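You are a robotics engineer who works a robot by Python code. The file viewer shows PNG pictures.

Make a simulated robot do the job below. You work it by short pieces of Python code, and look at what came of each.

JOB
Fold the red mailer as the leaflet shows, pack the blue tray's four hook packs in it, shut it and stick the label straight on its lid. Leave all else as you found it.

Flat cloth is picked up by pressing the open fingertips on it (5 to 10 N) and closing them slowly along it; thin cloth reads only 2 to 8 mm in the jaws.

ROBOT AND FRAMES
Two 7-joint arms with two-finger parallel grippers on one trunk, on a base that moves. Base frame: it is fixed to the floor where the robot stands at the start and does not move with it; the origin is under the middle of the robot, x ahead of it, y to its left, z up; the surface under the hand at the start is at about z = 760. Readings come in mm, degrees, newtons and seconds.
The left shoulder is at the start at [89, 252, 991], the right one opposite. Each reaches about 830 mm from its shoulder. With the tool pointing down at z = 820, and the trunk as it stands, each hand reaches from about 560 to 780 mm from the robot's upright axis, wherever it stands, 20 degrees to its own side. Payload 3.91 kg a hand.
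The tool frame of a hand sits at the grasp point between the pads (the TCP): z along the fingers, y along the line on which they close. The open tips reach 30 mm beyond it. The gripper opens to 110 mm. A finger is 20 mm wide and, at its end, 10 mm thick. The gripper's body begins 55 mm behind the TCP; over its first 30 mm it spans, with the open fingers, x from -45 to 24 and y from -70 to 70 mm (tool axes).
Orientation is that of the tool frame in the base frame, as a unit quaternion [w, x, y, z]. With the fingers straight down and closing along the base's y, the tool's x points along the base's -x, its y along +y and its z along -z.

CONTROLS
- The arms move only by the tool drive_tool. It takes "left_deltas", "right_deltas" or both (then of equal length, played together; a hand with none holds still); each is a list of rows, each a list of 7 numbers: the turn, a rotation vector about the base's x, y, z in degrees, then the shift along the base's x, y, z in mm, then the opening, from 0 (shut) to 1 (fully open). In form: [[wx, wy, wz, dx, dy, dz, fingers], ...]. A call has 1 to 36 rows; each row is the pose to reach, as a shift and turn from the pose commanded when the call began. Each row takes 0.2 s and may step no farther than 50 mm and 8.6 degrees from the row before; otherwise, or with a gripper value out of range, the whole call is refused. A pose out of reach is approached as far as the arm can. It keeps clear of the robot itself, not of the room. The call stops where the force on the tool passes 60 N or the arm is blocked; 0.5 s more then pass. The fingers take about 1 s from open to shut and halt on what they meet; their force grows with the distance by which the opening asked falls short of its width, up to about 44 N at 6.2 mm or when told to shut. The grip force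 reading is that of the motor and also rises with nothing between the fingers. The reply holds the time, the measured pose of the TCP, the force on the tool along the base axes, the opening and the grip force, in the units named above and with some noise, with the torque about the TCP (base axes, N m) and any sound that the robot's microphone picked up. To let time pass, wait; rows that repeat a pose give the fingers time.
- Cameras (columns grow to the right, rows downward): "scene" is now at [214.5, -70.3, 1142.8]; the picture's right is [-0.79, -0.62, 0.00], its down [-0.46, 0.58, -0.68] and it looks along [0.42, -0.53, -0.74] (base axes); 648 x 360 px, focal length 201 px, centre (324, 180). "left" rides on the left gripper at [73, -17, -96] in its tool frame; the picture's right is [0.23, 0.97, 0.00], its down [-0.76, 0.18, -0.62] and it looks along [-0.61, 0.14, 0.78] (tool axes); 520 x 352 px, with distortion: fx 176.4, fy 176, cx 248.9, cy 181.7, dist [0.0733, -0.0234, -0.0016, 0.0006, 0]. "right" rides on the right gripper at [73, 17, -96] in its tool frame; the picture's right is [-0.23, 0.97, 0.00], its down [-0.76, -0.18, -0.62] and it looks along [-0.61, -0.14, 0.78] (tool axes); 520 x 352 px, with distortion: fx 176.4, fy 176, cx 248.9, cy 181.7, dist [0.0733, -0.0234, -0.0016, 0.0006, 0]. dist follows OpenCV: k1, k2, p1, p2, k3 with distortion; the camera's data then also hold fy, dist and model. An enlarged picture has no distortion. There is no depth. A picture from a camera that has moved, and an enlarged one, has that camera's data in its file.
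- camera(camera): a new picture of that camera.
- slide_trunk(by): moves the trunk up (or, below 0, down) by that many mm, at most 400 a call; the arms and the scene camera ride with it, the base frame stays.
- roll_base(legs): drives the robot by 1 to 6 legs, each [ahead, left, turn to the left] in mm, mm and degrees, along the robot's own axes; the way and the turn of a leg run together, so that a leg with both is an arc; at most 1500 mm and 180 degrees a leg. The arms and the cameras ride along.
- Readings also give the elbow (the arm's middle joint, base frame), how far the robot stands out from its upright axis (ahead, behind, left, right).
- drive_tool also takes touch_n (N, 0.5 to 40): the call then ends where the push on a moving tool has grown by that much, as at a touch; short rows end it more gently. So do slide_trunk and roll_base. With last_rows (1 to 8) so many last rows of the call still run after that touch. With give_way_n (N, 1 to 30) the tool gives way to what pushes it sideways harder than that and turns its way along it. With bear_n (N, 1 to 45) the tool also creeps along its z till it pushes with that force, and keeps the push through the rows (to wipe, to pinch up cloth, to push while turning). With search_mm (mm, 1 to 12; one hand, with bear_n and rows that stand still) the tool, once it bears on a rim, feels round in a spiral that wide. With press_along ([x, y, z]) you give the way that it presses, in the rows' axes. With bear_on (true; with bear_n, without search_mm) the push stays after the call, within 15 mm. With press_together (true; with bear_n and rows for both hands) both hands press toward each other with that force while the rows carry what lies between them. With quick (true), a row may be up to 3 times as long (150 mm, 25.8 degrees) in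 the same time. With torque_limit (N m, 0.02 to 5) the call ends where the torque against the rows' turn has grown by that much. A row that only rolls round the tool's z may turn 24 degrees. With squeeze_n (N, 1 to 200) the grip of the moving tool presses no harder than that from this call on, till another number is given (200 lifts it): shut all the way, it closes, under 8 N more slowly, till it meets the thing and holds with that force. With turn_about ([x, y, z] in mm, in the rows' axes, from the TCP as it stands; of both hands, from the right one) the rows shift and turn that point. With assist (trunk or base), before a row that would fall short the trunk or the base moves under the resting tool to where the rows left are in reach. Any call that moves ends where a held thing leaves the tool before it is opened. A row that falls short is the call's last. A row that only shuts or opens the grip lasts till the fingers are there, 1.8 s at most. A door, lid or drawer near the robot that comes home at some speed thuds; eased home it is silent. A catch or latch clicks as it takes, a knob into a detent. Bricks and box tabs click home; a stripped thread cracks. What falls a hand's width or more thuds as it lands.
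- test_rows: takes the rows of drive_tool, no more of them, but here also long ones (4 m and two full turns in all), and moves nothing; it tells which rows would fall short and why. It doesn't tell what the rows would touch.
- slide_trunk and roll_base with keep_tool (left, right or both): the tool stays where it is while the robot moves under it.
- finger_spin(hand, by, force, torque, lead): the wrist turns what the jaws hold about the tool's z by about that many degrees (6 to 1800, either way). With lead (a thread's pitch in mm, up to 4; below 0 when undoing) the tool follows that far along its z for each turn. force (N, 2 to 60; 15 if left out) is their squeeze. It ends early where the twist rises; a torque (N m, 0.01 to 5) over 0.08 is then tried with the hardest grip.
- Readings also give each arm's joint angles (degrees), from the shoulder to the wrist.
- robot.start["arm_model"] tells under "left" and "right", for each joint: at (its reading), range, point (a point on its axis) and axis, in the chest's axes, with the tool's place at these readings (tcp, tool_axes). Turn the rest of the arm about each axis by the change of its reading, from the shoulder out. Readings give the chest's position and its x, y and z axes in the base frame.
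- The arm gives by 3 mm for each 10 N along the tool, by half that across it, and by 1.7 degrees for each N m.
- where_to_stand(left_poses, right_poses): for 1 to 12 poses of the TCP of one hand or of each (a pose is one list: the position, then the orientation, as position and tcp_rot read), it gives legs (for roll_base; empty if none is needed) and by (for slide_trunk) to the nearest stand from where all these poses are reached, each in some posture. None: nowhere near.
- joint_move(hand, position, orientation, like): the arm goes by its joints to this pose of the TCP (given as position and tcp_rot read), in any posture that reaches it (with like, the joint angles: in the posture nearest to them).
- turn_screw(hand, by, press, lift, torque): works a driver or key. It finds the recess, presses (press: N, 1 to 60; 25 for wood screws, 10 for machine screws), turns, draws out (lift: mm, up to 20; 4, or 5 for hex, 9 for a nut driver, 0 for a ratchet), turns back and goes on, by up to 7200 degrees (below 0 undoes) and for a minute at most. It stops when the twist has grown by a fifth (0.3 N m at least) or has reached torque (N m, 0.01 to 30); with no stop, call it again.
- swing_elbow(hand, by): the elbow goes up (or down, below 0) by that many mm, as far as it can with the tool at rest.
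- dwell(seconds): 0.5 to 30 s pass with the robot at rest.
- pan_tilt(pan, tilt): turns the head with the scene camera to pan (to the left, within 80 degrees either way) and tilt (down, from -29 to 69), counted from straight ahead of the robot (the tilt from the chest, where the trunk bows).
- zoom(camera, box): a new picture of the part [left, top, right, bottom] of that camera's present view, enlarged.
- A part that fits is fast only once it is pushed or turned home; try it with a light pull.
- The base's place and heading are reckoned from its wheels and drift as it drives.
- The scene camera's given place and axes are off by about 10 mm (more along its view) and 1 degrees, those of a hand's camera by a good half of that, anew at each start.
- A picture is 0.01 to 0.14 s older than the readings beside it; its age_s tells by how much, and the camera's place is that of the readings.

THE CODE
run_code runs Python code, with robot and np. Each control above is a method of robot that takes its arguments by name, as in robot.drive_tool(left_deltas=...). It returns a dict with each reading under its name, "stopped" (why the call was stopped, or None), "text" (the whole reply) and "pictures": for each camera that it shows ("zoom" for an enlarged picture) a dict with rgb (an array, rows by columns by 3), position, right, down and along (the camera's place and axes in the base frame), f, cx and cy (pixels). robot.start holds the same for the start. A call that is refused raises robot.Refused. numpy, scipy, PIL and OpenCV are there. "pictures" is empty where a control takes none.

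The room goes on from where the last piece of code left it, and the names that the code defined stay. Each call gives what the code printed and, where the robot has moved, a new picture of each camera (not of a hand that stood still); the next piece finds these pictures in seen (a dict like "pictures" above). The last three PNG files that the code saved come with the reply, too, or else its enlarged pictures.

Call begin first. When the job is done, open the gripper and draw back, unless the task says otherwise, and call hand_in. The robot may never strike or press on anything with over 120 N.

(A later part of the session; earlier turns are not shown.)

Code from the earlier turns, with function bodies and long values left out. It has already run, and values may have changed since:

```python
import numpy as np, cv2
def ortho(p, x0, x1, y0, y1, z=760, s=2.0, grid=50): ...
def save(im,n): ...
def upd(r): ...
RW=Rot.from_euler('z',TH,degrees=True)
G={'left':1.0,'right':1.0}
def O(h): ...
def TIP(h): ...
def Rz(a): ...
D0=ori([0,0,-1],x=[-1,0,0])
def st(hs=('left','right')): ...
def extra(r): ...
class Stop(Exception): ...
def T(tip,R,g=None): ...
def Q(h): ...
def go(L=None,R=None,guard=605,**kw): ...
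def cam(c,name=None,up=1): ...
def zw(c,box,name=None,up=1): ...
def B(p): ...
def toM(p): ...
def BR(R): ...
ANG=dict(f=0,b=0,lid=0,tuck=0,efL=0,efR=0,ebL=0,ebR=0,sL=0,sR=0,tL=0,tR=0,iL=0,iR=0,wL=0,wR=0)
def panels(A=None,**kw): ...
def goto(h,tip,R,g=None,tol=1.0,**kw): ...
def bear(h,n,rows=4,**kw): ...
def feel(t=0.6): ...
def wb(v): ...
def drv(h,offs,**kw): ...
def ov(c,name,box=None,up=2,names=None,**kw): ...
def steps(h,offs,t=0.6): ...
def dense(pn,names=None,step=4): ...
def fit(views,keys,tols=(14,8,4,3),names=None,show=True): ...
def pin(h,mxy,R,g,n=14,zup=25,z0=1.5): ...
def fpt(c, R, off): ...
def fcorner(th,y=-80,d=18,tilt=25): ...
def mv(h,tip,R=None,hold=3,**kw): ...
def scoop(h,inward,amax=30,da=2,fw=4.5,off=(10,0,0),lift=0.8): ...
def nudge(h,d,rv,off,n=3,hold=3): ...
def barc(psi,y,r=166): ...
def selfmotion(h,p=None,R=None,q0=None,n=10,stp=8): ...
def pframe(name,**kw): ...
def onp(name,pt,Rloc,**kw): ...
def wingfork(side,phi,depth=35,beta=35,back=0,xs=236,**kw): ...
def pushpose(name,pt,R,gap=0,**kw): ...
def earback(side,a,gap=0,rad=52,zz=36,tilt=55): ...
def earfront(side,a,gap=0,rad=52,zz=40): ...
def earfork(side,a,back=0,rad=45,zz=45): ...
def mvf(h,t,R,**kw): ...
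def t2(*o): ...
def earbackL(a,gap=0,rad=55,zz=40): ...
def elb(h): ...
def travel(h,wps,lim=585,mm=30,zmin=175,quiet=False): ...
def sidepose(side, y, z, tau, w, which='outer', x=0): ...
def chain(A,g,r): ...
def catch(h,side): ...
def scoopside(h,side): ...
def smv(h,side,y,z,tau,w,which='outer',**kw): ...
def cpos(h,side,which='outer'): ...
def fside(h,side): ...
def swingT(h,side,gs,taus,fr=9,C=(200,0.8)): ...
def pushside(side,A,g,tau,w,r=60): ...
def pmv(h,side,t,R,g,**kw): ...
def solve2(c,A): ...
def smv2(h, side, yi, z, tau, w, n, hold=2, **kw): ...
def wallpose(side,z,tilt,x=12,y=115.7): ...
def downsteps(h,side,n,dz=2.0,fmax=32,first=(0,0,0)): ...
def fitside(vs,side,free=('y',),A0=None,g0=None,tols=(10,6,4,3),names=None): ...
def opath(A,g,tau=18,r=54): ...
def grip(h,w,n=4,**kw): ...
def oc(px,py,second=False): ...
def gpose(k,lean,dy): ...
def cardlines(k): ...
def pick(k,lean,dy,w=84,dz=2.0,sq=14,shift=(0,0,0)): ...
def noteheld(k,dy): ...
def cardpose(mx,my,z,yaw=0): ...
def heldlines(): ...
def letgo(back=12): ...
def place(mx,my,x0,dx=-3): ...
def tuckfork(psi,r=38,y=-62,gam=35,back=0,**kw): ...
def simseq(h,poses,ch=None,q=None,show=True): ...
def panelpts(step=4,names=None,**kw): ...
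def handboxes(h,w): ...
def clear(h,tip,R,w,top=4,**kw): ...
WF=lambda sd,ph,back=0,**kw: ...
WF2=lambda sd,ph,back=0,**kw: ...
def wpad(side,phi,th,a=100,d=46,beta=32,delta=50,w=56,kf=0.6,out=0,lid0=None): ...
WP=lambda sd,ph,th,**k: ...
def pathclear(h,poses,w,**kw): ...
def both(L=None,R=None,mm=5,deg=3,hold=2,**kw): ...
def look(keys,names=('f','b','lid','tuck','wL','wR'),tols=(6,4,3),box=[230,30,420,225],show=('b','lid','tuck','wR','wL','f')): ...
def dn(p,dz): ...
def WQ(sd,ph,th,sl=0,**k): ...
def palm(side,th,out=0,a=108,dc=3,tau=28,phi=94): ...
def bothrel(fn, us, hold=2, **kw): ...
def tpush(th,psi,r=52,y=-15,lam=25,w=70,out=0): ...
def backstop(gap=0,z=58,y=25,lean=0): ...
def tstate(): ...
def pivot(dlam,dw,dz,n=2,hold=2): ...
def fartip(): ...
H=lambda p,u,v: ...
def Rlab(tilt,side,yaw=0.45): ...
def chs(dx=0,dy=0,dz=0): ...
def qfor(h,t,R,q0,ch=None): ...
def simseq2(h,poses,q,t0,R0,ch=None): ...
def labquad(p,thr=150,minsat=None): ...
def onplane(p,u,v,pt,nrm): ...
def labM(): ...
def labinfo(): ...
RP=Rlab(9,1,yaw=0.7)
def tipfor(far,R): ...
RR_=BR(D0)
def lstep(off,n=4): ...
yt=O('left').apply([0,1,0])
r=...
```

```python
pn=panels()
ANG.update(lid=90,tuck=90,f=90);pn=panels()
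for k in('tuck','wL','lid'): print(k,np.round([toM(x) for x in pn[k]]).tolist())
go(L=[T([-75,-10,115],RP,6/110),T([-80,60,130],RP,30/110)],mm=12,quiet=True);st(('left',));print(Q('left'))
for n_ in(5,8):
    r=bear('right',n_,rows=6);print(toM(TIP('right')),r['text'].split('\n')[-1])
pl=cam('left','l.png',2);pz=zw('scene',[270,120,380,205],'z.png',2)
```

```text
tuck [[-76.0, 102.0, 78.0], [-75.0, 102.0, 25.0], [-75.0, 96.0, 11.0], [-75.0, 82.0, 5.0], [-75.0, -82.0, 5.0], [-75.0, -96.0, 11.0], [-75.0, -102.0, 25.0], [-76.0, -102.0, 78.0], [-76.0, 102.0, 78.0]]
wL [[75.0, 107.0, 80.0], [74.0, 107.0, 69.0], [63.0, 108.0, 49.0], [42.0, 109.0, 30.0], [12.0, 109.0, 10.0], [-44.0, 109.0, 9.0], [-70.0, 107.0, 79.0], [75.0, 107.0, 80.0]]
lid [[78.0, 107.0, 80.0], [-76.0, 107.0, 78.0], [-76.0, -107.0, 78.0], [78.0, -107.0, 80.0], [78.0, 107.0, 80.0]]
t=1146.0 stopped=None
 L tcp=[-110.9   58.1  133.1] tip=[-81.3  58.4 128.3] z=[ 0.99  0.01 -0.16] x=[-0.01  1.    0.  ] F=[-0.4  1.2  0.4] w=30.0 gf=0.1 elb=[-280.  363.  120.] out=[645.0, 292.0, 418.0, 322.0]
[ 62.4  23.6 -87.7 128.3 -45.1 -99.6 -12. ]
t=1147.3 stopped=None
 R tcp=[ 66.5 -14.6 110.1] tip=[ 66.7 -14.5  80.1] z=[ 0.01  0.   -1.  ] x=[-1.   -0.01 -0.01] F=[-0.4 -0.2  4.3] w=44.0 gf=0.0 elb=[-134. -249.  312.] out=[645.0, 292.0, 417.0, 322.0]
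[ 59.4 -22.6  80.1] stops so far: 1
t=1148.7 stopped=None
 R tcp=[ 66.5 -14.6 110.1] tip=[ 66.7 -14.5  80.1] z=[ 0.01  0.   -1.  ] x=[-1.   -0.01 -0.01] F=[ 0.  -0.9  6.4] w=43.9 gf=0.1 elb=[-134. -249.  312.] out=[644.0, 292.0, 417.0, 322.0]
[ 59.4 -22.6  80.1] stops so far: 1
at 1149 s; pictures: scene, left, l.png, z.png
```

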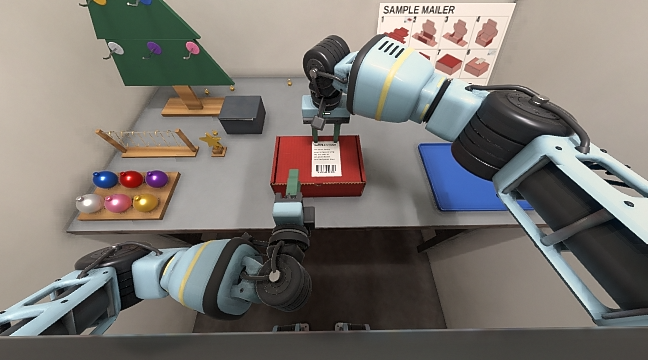

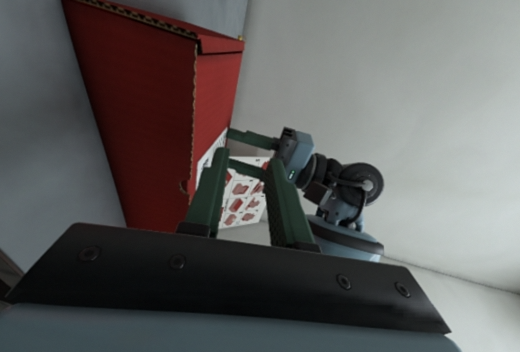

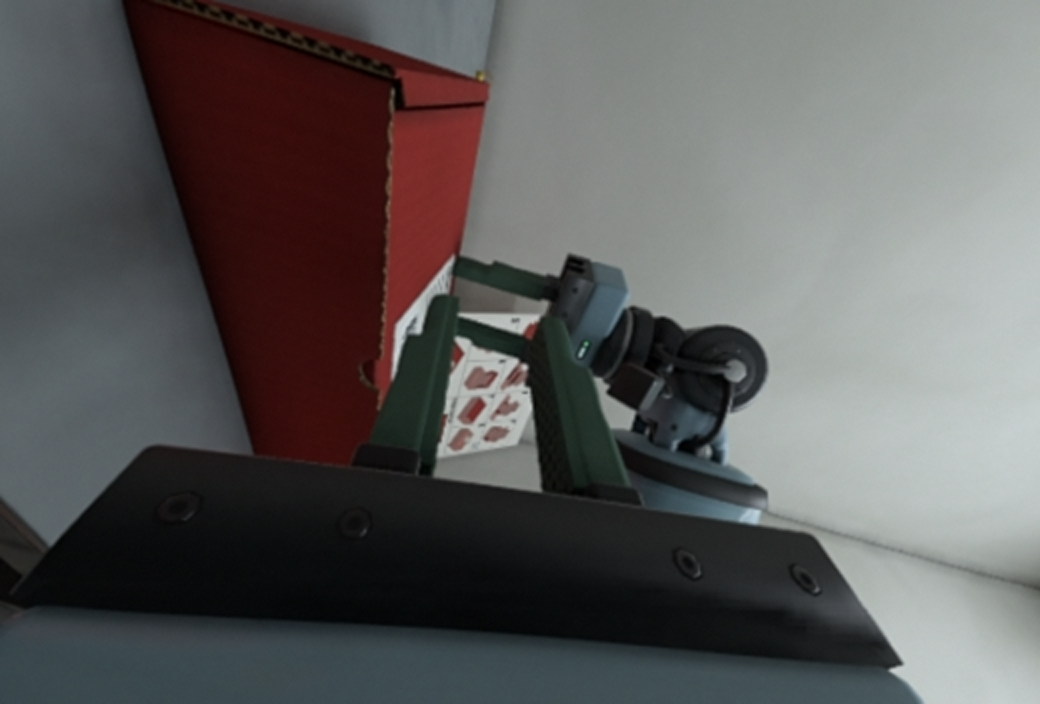

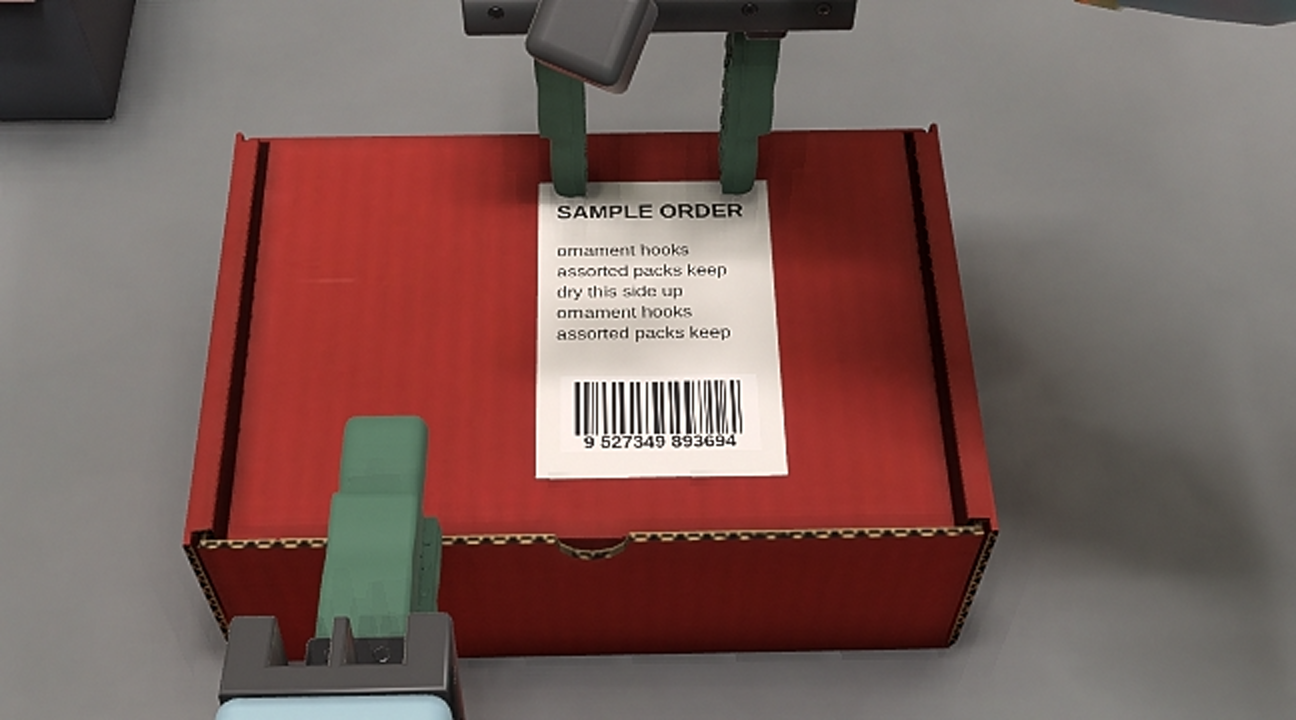

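```python
go(L=[T([-30,190,170],RP,60/110)],mm=25,quiet=True);st(('left',));print(Q('left'))
def presslab(x,w,n=7,y=-21,rows=10):
    drv('right',[[0,0,3],[0,0,7],[0,0,9]])
    zl=80.6-(60-x)*0.035
    go(R=[T(B([x,y,zl+9]),RR_,w/110)],mm=12,quiet=True)
    mv('right',B([x,y,zl+2.0]),RR_,mm=3,hold=2)
    r=upd(robot.drive_tool(right_deltas=[[0,0,0,0,0,0,G['right']]]*rows,bear_n=n));extra(r)
    print('>> pressed',toM(TIP('right')),RW.inv().apply(r.get('right_mean force',r['right_force'])),RW.inv().apply(r['right_force']),r['stopped'])
    if r['stopped']: raise Stop(r['stopped'])
presslab(44,44,n=8)
presslab(22,44,n=7)
presslab(0,44,n=7)
pr=cam('right','r.png',2);pz=zw('scene',[270,120,380,205],'z.png',2)
```

```text
t=1150.5 stopped=None
 L tcp=[-58.7 189.  175.7] tip=[-29.1 189.3 170.9] z=[ 0.99  0.01 -0.16] x=[-0.01  1.    0.  ] F=[0.4 0.3 0. ] w=60.0 gf=0.2 elb=[-306.  489.  199.] out=[645.0, 292.0, 556.0, 322.0]
[ 67.7  49.8 -78.  138.5 -30.7 -85.   -5.7]
t=1151.4 stopped=None
 R tcp=[ 68.9 -13.5 118.2] tip=[ 69.  -13.5  88.2] z=[ 0.  0. -1.] x=[-1.   -0.01 -0.  ] F=[-0.1 -0.3  0.3] w=43.9 gf=0.0 elb=[-136. -251.  320.] out=[646.0, 291.0, 556.0, 322.0]
tip [ 51.3 -12.6  84.2] F [-0.2 -0.  -0.1] other [0.1 0.2 0.1] None
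>> pressed [ 44.  -19.8  80.4] [-0.9 -0.9  6.8] [-1.2 -0.9  7.5] None
t=1156.0 stopped=None
 R tcp=[ 51.3 -12.5 115. ] tip=[ 51.3 -12.5  85. ] z=[ 0.  0. -1.] x=[-1.   -0.01 -0.  ] F=[ 1.1 -0.1 -0.8] w=43.9 gf=0.0 elb=[-137. -256.  314.] out=[630.0, 291.0, 556.0, 332.0]
tip [ 29.5 -14.1  82.6] F [-0.2  0.5  0. ] other [0.1 0.5 0.2] None
>> pressed [ 23.4 -21.9  81.1] [-1.1 -0.9  6.5] [-1.1 -1.5  7.3] None
t=1161.0 stopped=None
 R tcp=[ 30.5 -14.2 117.2] tip=[ 30.5 -14.2  87.2] z=[ 0.  0. -1.] x=[-1. -0. -0.] F=[0.  0.4 0. ] w=43.9 gf=0.0 elb=[-138. -274.  311.] out=[607.0, 291.0, 556.0, 345.0]
tip [  8.8 -13.9  80.5] F [-0.1  0.2  0.1] other [ 0.1 -0.1  0.2] None
>> pressed [  1.6 -21.1  80.2] [-1.1 -1.1  6.5] [-1.2 -1.6  6.1] None
at 1165 s; pictures: scene, right, left, r.png, z.png
```

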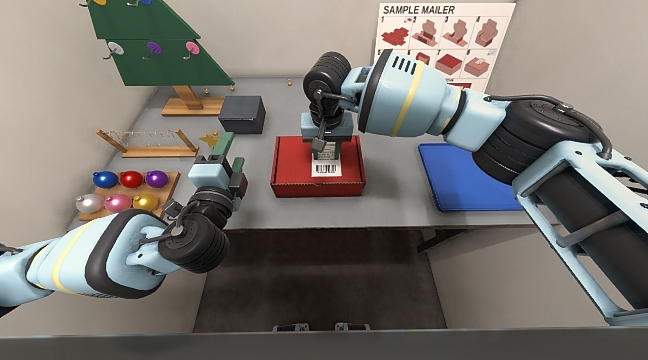

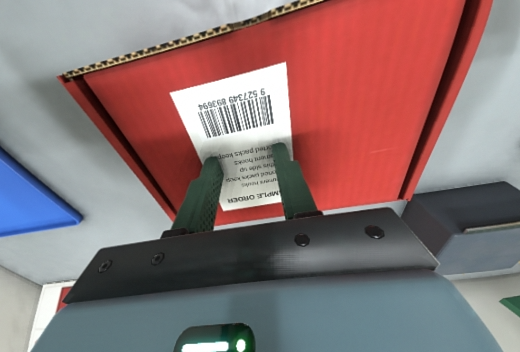

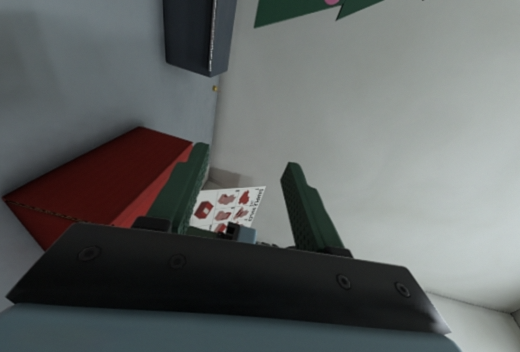

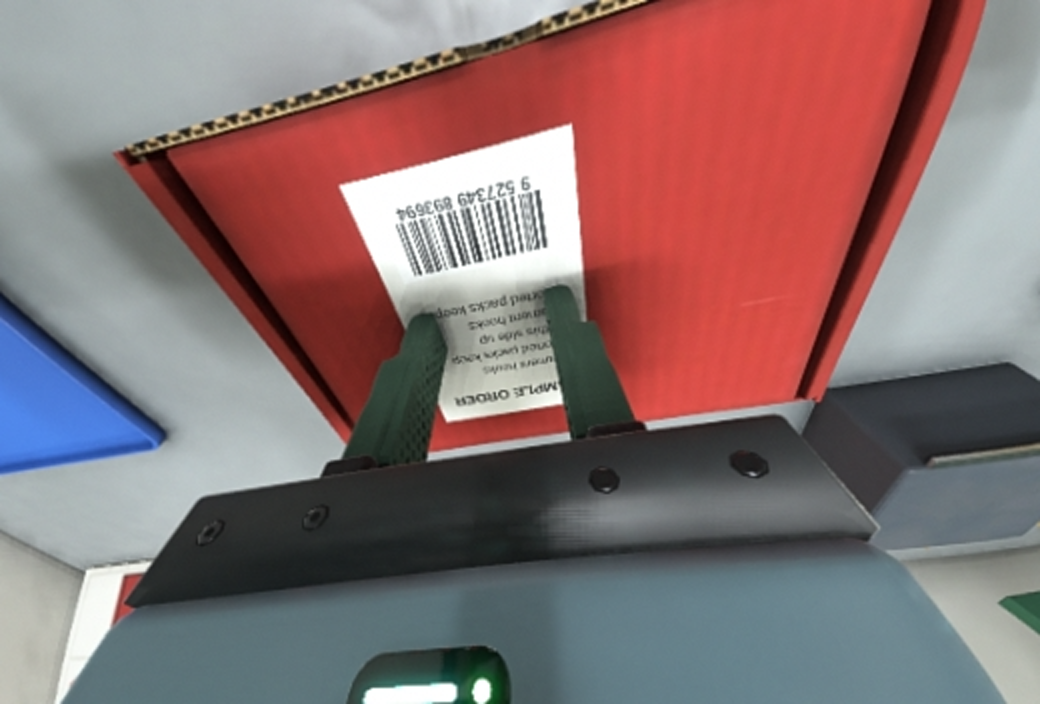

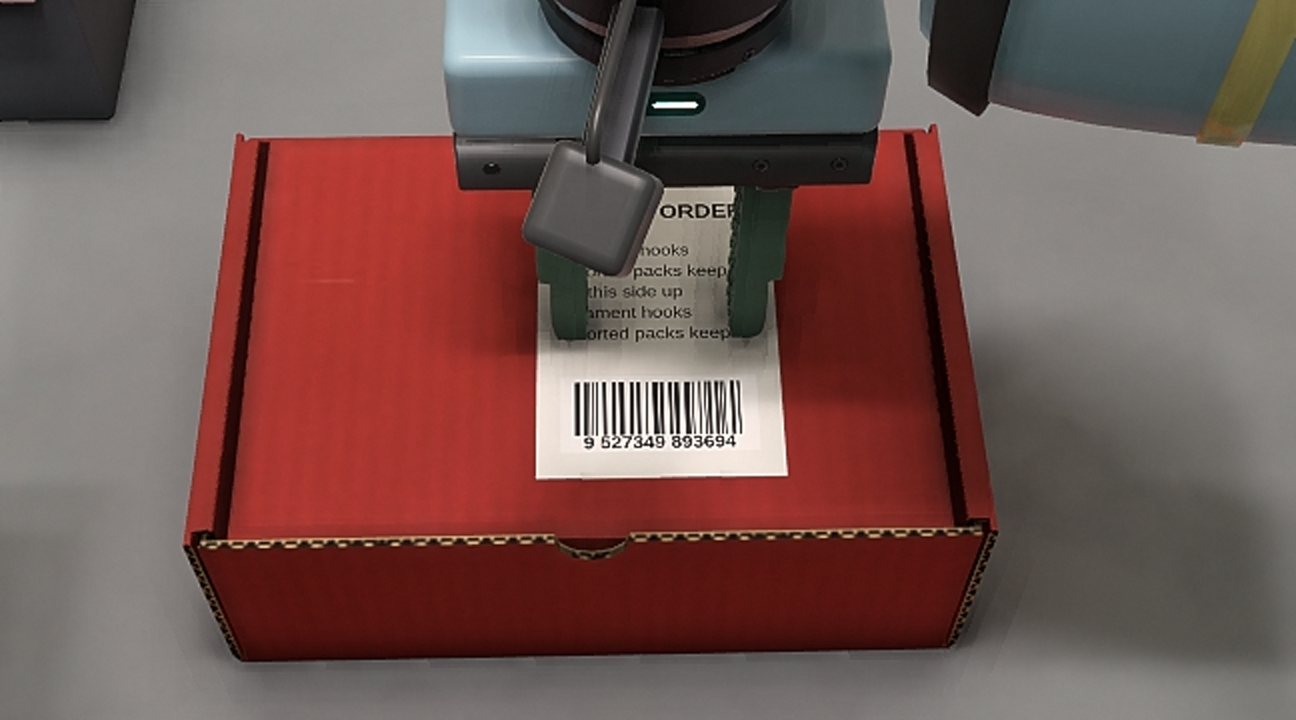

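```python
presslab(-24,44,n=7)
presslab(-47,44,n=7)
for x_ in(-45,-22,0,23,45):
    presslab(x_,4,n=10 if x_==0 else 7,rows=12 if x_==0 else 9)
drv('right',[[0,0,3],[0,0,10],[0,0,25],[0,0,45],[0,0,60]])
go(R=[T(B([30,-10,175]),RR_,100/110)],mm=15,quiet=True)
pr=cam('right','r.png',2);pz=zw('scene',[270,120,380,205],'z.png',2)
```

```text
t=1165.9 stopped=None
 R tcp=[  7.8 -12.8 114.7] tip=[  7.6 -12.8  84.7] z=[-0.01 -0.   -1.  ] x=[-1.   -0.01  0.01] F=[0.1 0.1 0.1] w=43.9 gf=0.0 elb=[-140. -285.  307.] out=[586.0, 291.0, 556.0, 354.0]
tip [-15.4 -14.6  80.4] F [-0.   0.   0.1] other [ 0.2 -0.3 -0.4] None
>> pressed [-22.6 -21.7  80. ] [-0.8 -1.   6.6] [-0.9 -1.5  7.7] None
t=1171.3 stopped=None
 R tcp=[-15.3 -15.2 115.4] tip=[-15.2 -15.2  85.4] z=[ 0.  0. -1.] x=[-1.   -0.01 -0.  ] F=[ 0.3 -0.1  0.2] w=43.9 gf=0.1 elb=[-143. -296.  305.] out=[558.0, 291.0, 556.0, 364.0]
tip [-39.4 -14.   78.6] F [ 0.3 -0.3  2.9] other [ 0.  -0.3  0.3] None
>> pressed [-46.7 -20.9  78.5] [-0.8 -0.9  6.5] [-1.2 -1.3  6.2] None
t=1176.6 stopped=None
 R tcp=[-40.3 -14.4 115.3] tip=[-40.5 -14.4  85.3] z=[-0. -0. -1.] x=[-1.   -0.01  0.  ] F=[-0.1 -0.7  0.5] w=43.9 gf=0.0 elb=[-141. -305.  302.] out=[533.0, 291.0, 556.0, 370.0]
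tip [-37.6 -14.5  79.8] F [-0.3 -0.2  2.1] other [ 0.4  0.4 -0.1] None
>> pressed [-44.9 -21.2  79.6] [-0.3 -1.1  6.6] [-0.7 -1.5  6.6] None
t=1181.8 stopped=None
 R tcp=[-38.5 -13.7 114.2] tip=[-38.5 -13.7  84.2] z=[ 0.  0. -1.] x=[-1.   -0.01 -0.  ] F=[ 0.9  0.  -0.8] w=5.3 gf=0.0 elb=[-144. -305.  302.] out=[534.0, 291.0, 556.0, 369.0]
tip [-14.7 -13.4  79.8] F [-0.7 -0.6  3. ] other [-0.4 -0.   0.4] None
>> pressed [-22.  -20.6  79.7] [-0.9 -0.8  6.4] [-0.3 -1.4  6.7] None
t=1186.8 stopped=None
 R tcp=[-14.7 -13.3 114.9] tip=[-14.8 -13.2  84.9] z=[-0.  0. -1.] x=[-1.   -0.01  0.  ] F=[ 0.5 -0.7 -0.2] w=5.3 gf=0.1 elb=[-140. -293.  304.] out=[560.0, 291.0, 556.0, 363.0]
tip [  8.5 -13.2  81.8] F [ 0.3 -0.4 -0.3] other [ 0.2  0.4 -0.1] None
>> pressed [ -0.5 -20.8  80.1] [-1.2 -1.9  9.4] [-0.5 -1.4  9.9] None
t=1192.2 stopped=None
 R tcp=[  7.3 -15.7 115.2] tip=[  7.5 -15.7  85.2] z=[ 0.  0. -1.] x=[-1.   -0.01 -0.  ] F=[ 0.1  0.4 -0.2] w=5.3 gf=0.1 elb=[-140. -287.  306.] out=[583.0, 291.0, 556.0, 357.0]
tip [ 30.8 -12.4  81.4] F [-0.1 -0.   0.4] other [-0.1  0.2  0. ] None
>> pressed [ 23.5 -20.1  81.1] [-0.9 -0.6  6.7] [-1.2 -0.6  6. ] None
t=1197.1 stopped=None
 R tcp=[ 32.5 -12.2 117.5] tip=[ 32.6 -12.2  87.5] z=[ 0.  0. -1.] x=[-1.   -0.01 -0.  ] F=[-0.3 -0.3  0.1] w=5.3 gf=0.0 elb=[-137. -271.  312.] out=[609.0, 291.0, 556.0, 344.0]
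tip [ 50.  -13.6  83.1] F [-0.3  0.   0.6] other [0.  0.1 0.2] None
>> pressed [ 43.2 -21.3  80.4] [-0.9 -1.   6.3] [-1.1 -0.9  7.8] None
t=1202.5 stopped=None
 R tcp=[ 50.9 -11.8 167.6] tip=[ 50.9 -11.9 137.6] z=[ 0. -0. -1.] x=[-1.   -0.01 -0.  ] F=[-0.1 -0.4 -1.7] w=5.3 gf=0.0 elb=[-132. -261.  342.] out=[629.0, 291.0, 556.0, 334.0]
at 1204 s; pictures: scene, right, r.png, z.png
```

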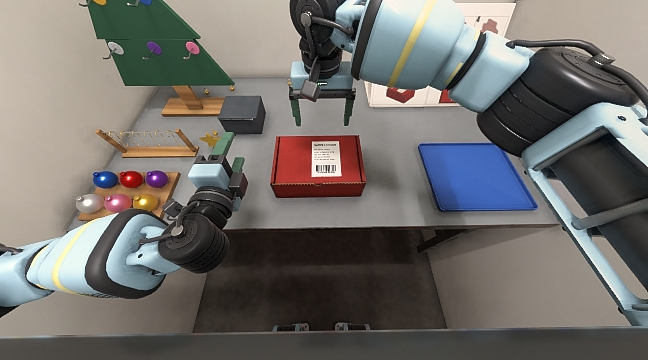

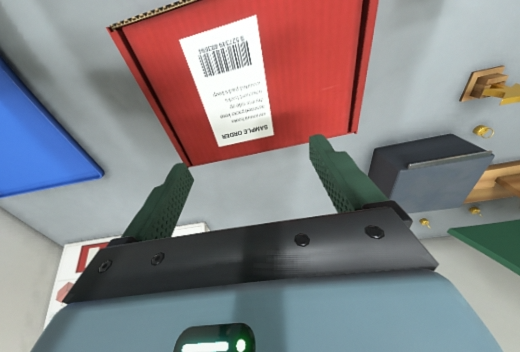

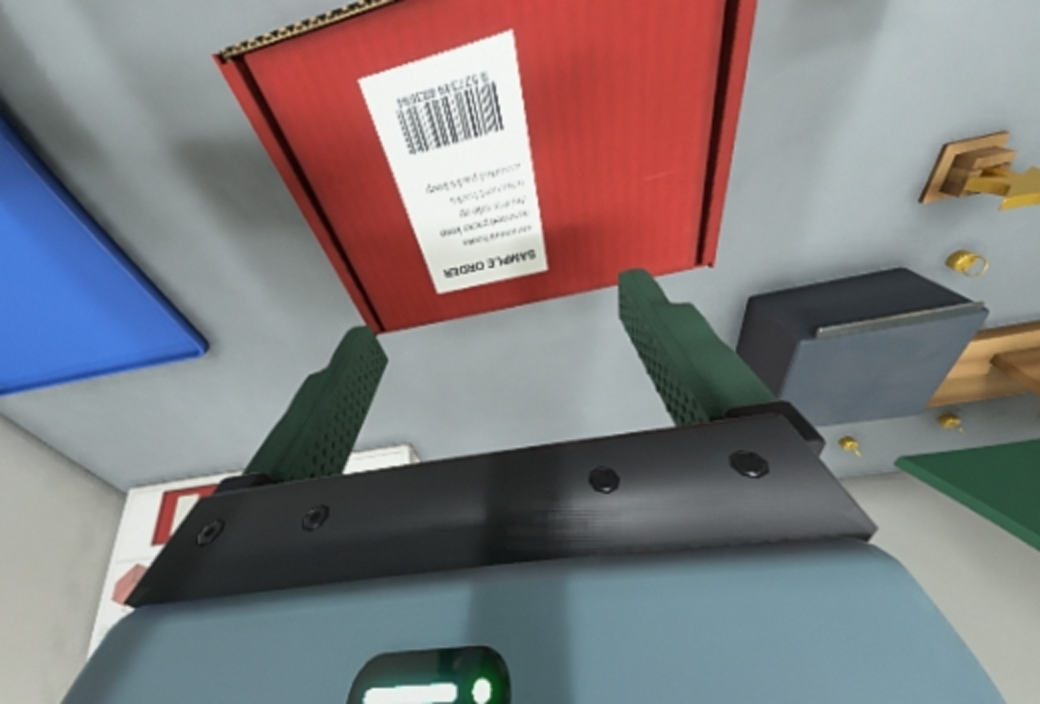

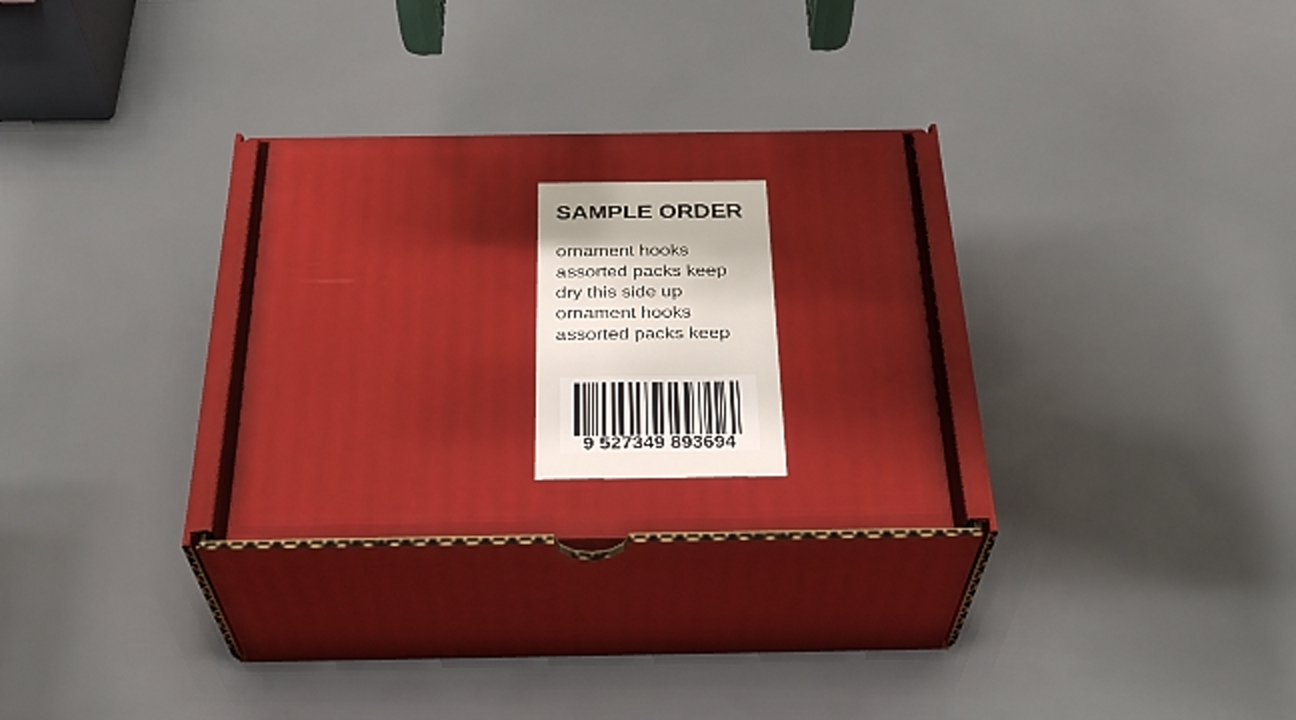

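```python
pA=zw('scene',[270,120,380,205])
go(R=[T(B([0,-21,95]),RR_,30/110)],mm=15,quiet=True)
mv('right',B([0,-21,83]),RR_,mm=3,hold=2)
r=upd(robot.drive_tool(right_deltas=[[0,0,0,0,0,0,G['right']]]*14,bear_n=13));extra(r);print(toM(TIP('right')),RW.inv().apply(r['right_force']),r['stopped'])
r=upd(robot.drive_tool(right_deltas=[[0,0,0,0,0,0,G['right']]]*10,bear_n=3.5));extra(r);print(toM(TIP('right')),RW.inv().apply(r['right_force']),r['stopped'])
r=upd(robot.drive_tool(right_deltas=[[0,0,0]+wb([k,0,0])+[G['right']] for k in(1,2,3,4,5,6,7)],bear_n=3.5));extra(r);print(toM(TIP('right')),RW.inv().apply(r['right_force']),r['stopped'])
drv('right',[[0,0,3],[0,0,10],[0,0,25],[0,0,45],[0,0,60]])
go(R=[T(B([30,-10,175]),RR_,100/110)],mm=15,quiet=True)
pB=zw('scene',[270,120,380,205],'z.png',2)
a_=cv2.cvtColor(pA['rgb'],cv2.COLOR_RGB2GRAY).astype('f4');b_=cv2.cvtColor(pB['rgb'],cv2.COLOR_RGB2GRAY).astype('f4')
for nm,(u0,v0,u1,v1) in dict(label=(255,80,405,250),front=(80,255,520,340),left=(80,55,150,300)).items():
    print(nm,cv2.phaseCorrelate(a_[v0:v1,u0:u1].copy(),b_[v0:v1,u0:u1].copy()))
```

```text
tip [  7.  -12.7  82.6] F [-0.1  0.1  0.1] other [ 0.2 -0.1  0.2] None
[ -1.  -18.3  79.6] [-0.1  0.4 13.5] None
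[ -1.1 -18.3  79.9] [0.5 1.8 3.1] None
[  5.3 -20.2  80.1] [-2.4  0.7  3.2] None
t=1215.3 stopped=None
 R tcp=[ 12.3 -11.6 171.6] tip=[ 12.2 -11.5 141.6] z=[-0.  0. -1.] x=[-1.   -0.01  0.  ] F=[0.4 0.3 0.1] w=30.7 gf=0.0 elb=[-132. -282.  339.] out=[589.0, 291.0, 556.0, 356.0]
label ((0.49906809237086236, -3.634538257829888), 0.7939251610084817)
front ((1.1752142045517928, -2.342234768015693), 0.7547044536449291)
left ((1.0548456097771748, -1.654852085979769), 0.9034719577365451)
at 1216 s; pictures: scene, right, z.png
```

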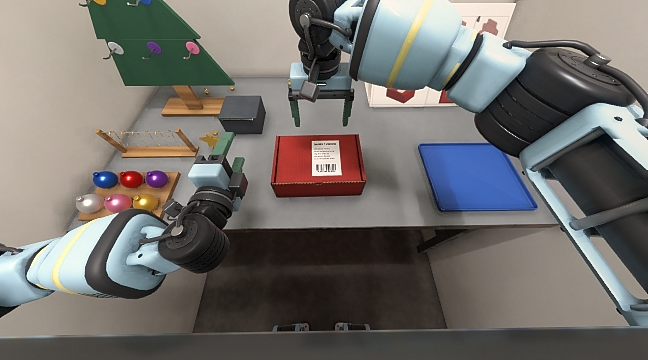

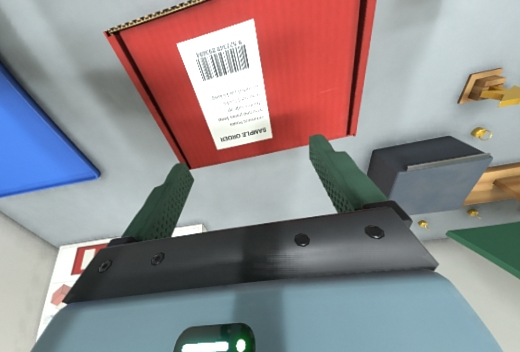

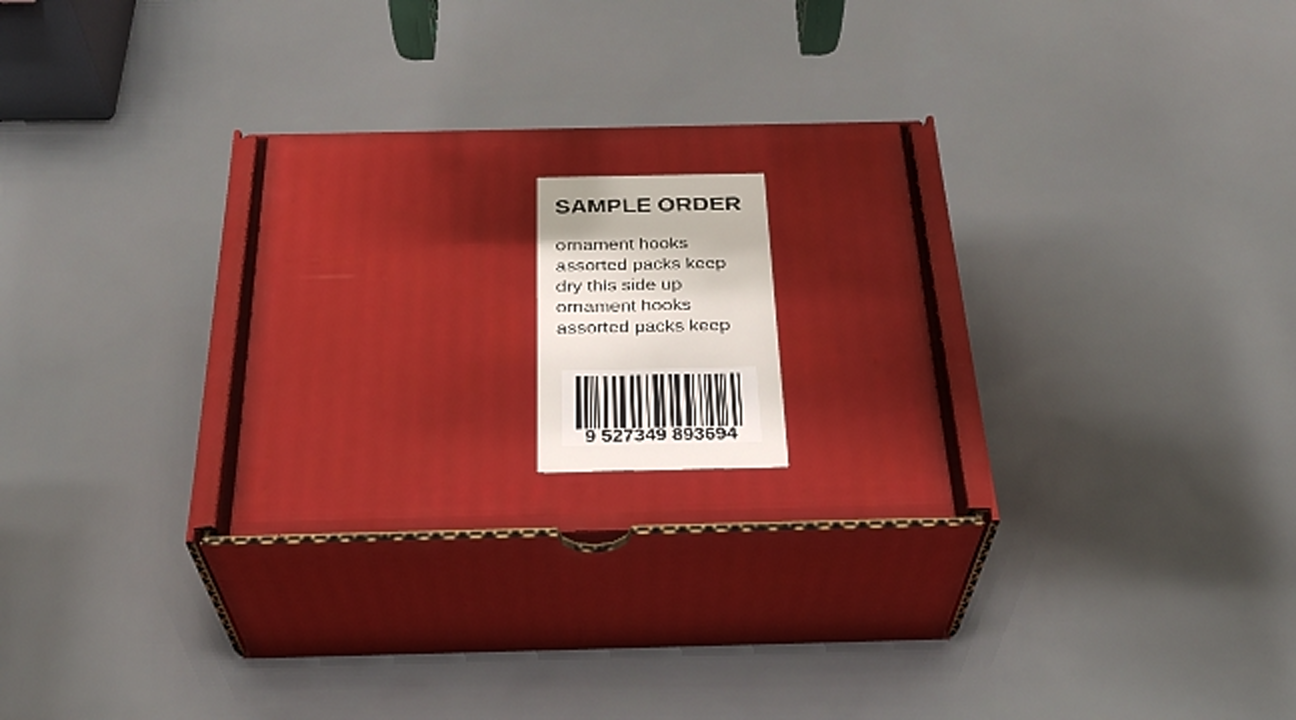

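```python
go(R=[T(B([-5,5,215]),RR_,100/110)],mm=15,quiet=True);st(('right',))
pt_=zw('right',[110,0,400,200],'r.png',2)
im=ortho(pt_,-95,110,-130,145,z=80,s=4.0,grid=0);save(im,'o.png')
# label outline by line fits
b_=cv2.GaussianBlur(im[...,2].astype('f4'),(0,0),1.0);r_=im[...,0].astype('f4');g_=im[...,1].astype('f4')
X=lambda row:110-(row+.5)/4;Y=lambda col:145-(col+.5)/4
m=(b_>135).astype('u1');n_,lb,stt,cen=cv2.connectedComponentsWithStats(m);k=lb[int((110-45)*4),int((145+12)*4)]
cnt=max(cv2.findContours((lb==k).astype('u1'),cv2.RETR_EXTERNAL,cv2.CHAIN_APPROX_NONE)[0],key=len)
rc=cv2.minAreaRect(cnt);print('label centre',X(rc[0][1]),Y(rc[0][0]),'size',np.array(rc[1])/4,'ang',rc[2])
red=((r_-g_)>35).astype('u1')|(lb==k).astype('u1');red=cv2.morphologyEx(red,cv2.MORPH_CLOSE,np.ones((25,25),'u1'))
cnt=max(cv2.findContours(red,cv2.RETR_EXTERNAL,cv2.CHAIN_APPROX_NONE)[0],key=cv2.contourArea)
rb=cv2.minAreaRect(cnt);print('box centre',X(rb[0][1]),Y(rb[0][0]),'size',np.array(rb[1])/4,'ang',rb[2])
```

```text
t=1217.5 stopped=None
 R tcp=[  3.3  10.5 245.9] tip=[  3.6  10.5 215.9] z=[ 0.01 -0.   -1.  ] x=[-1.   -0.01 -0.01] F=[0.4 0.5 0.1] w=100.3 gf=0.2 elb=[-130. -265.  379.] out=[577.0, 291.0, 556.0, 334.0]
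label centre 7.8849639892578125 -12.421737670898438 size [114.2  75.4] ang 89.2838363647461
box centre 8.367515563964844 8.585784912109375 size [159.3 238. ] ang 88.72291564941406
at 1218 s; pictures: scene, right, r.png, o.png
```

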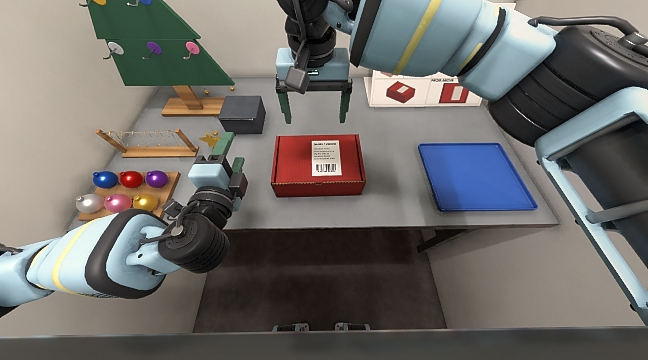

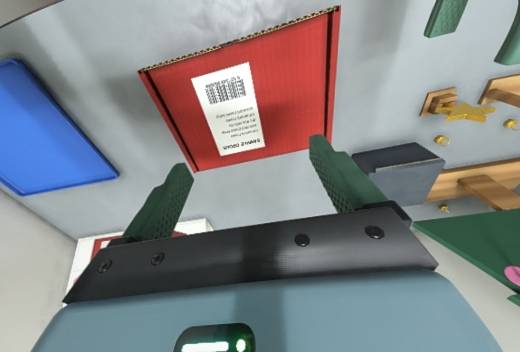

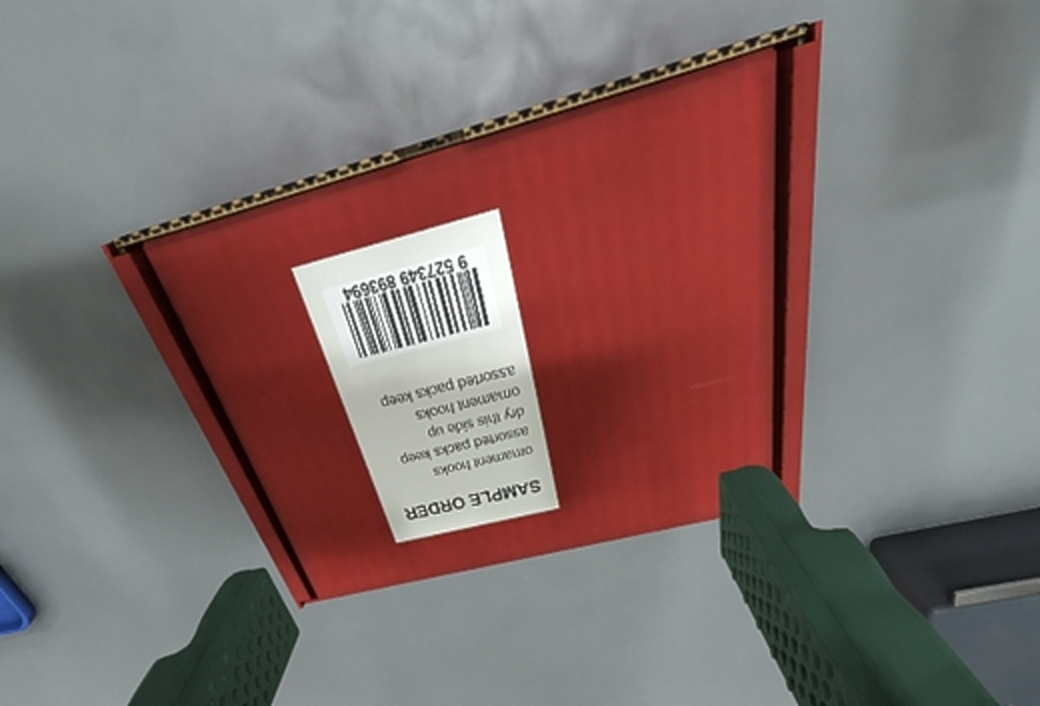

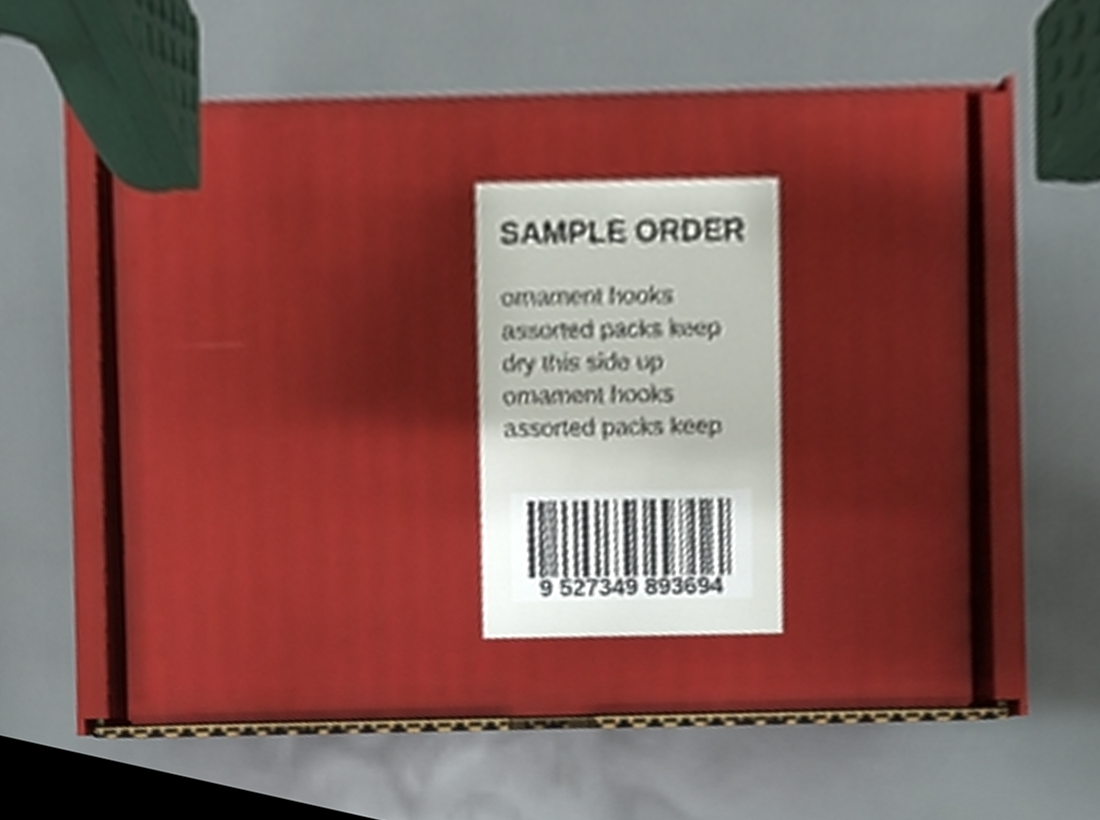

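```python
travel('right',[T([-10,-215,230],Rz(-30)*D0,1.0)])
go(L=[T([-20,200,260],RP,1.0)],mm=25,quiet=True);st();print(Q('left'))
pA=zw('scene',[270,120,380,205])
r=upd(robot.dwell(seconds=20))
pB=zw('scene',[270,120,380,205],'z.png',2)
a_=cv2.cvtColor(pA['rgb'],cv2.COLOR_RGB2GRAY).astype('f4');b_=cv2.cvtColor(pB['rgb'],cv2.COLOR_RGB2GRAY).astype('f4')
for nm,(u0,v0,u1,v1) in dict(label=(255,80,405,250),front=(80,255,520,340)).items():
    print(nm,cv2.phaseCorrelate(a_[v0:v1,u0:u1].copy(),b_[v0:v1,u0:u1].copy()))
cam('scene','s.png',2)
save(cv2.resize(robot.start['pictures']['scene']['rgb'],None,fx=2,fy=2,interpolation=cv2.INTER_CUBIC),'start.png')
print(r['text'][-400:])
```

```text
t=1220.1 stopped=None
 R tcp=[ -10.3 -216.8  256.3] tip=[ -10.3 -216.8  226.3] z=[ 0.  0. -1.] x=[-0.86  0.5   0.  ] F=[-0.3  0.1 -0.2] w=109.5 gf=0.1 elb=[-200. -452.  383.] out=[570.0, 292.0, 557.0, 528.0]
note: left model err 21 margin 0 [ 77.6  51.3 -69.  143.5 -13.5 -90.1 -13. ]
  >> left hand out of reach, approached as far as the arm can: row 4 (row 4: joint 4 at its end (1 is at the shoulder); short by 23.0 mm and 0.0 degrees)
t=1221.2 stopped=None
 L tcp=[-49.4 197.7 242.6] tip=[-19.7 198.2 238. ] z=[ 0.99  0.02 -0.15] x=[-0.02  1.   -0.  ] F=[0.3 0.1 0.8] w=110.1 gf=0.1 elb=[-285.  497.  228.]
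 R tcp=[ -10.3 -216.4  256. ] tip=[ -10.3 -216.6  226. ] z=[-0. -0. -1.] x=[-0.87  0.5   0.  ] F=[-0.5 -0.1  0.2] w=109.5 gf=0.0 elb=[-197. -451.  382.] out=[570.0, 291.0, 564.0, 527.0]
[ 74.7  51.  -71.7 143.8 -18.9 -88.4 -10.9]
label ((-0.07335438687252349, 0.1183749723797547), 0.9627850830643265)
front ((-0.0400133513288381, 0.029827167346567762), 0.9627307281023191)
int angles: [117.0, 42.4, -78.1, 99.0, -88.0, 102.0, -93.1]
right_elbow: [215.4, -818.5, 1142.4]
trunk travel left (down, up): [-399.0, 115.0]
robot x, y, heading: [-45.1, -321.6, -8.2]
stands out: [570.0, 291.0, 564.0, 527.0]
chest position: [-0.7, -329.4, 1144.2]
chest axes: [[0.8825, -0.1287, -0.4524], [0.1443, 0.9895, 0.0], [0.4477, -0.0653, 0.8918]]
head pan, tilt: [0.0, 60.0]
stops so far: 1
at 1241 s; pictures: scene, right, left, z.png, s.png, start.png
```

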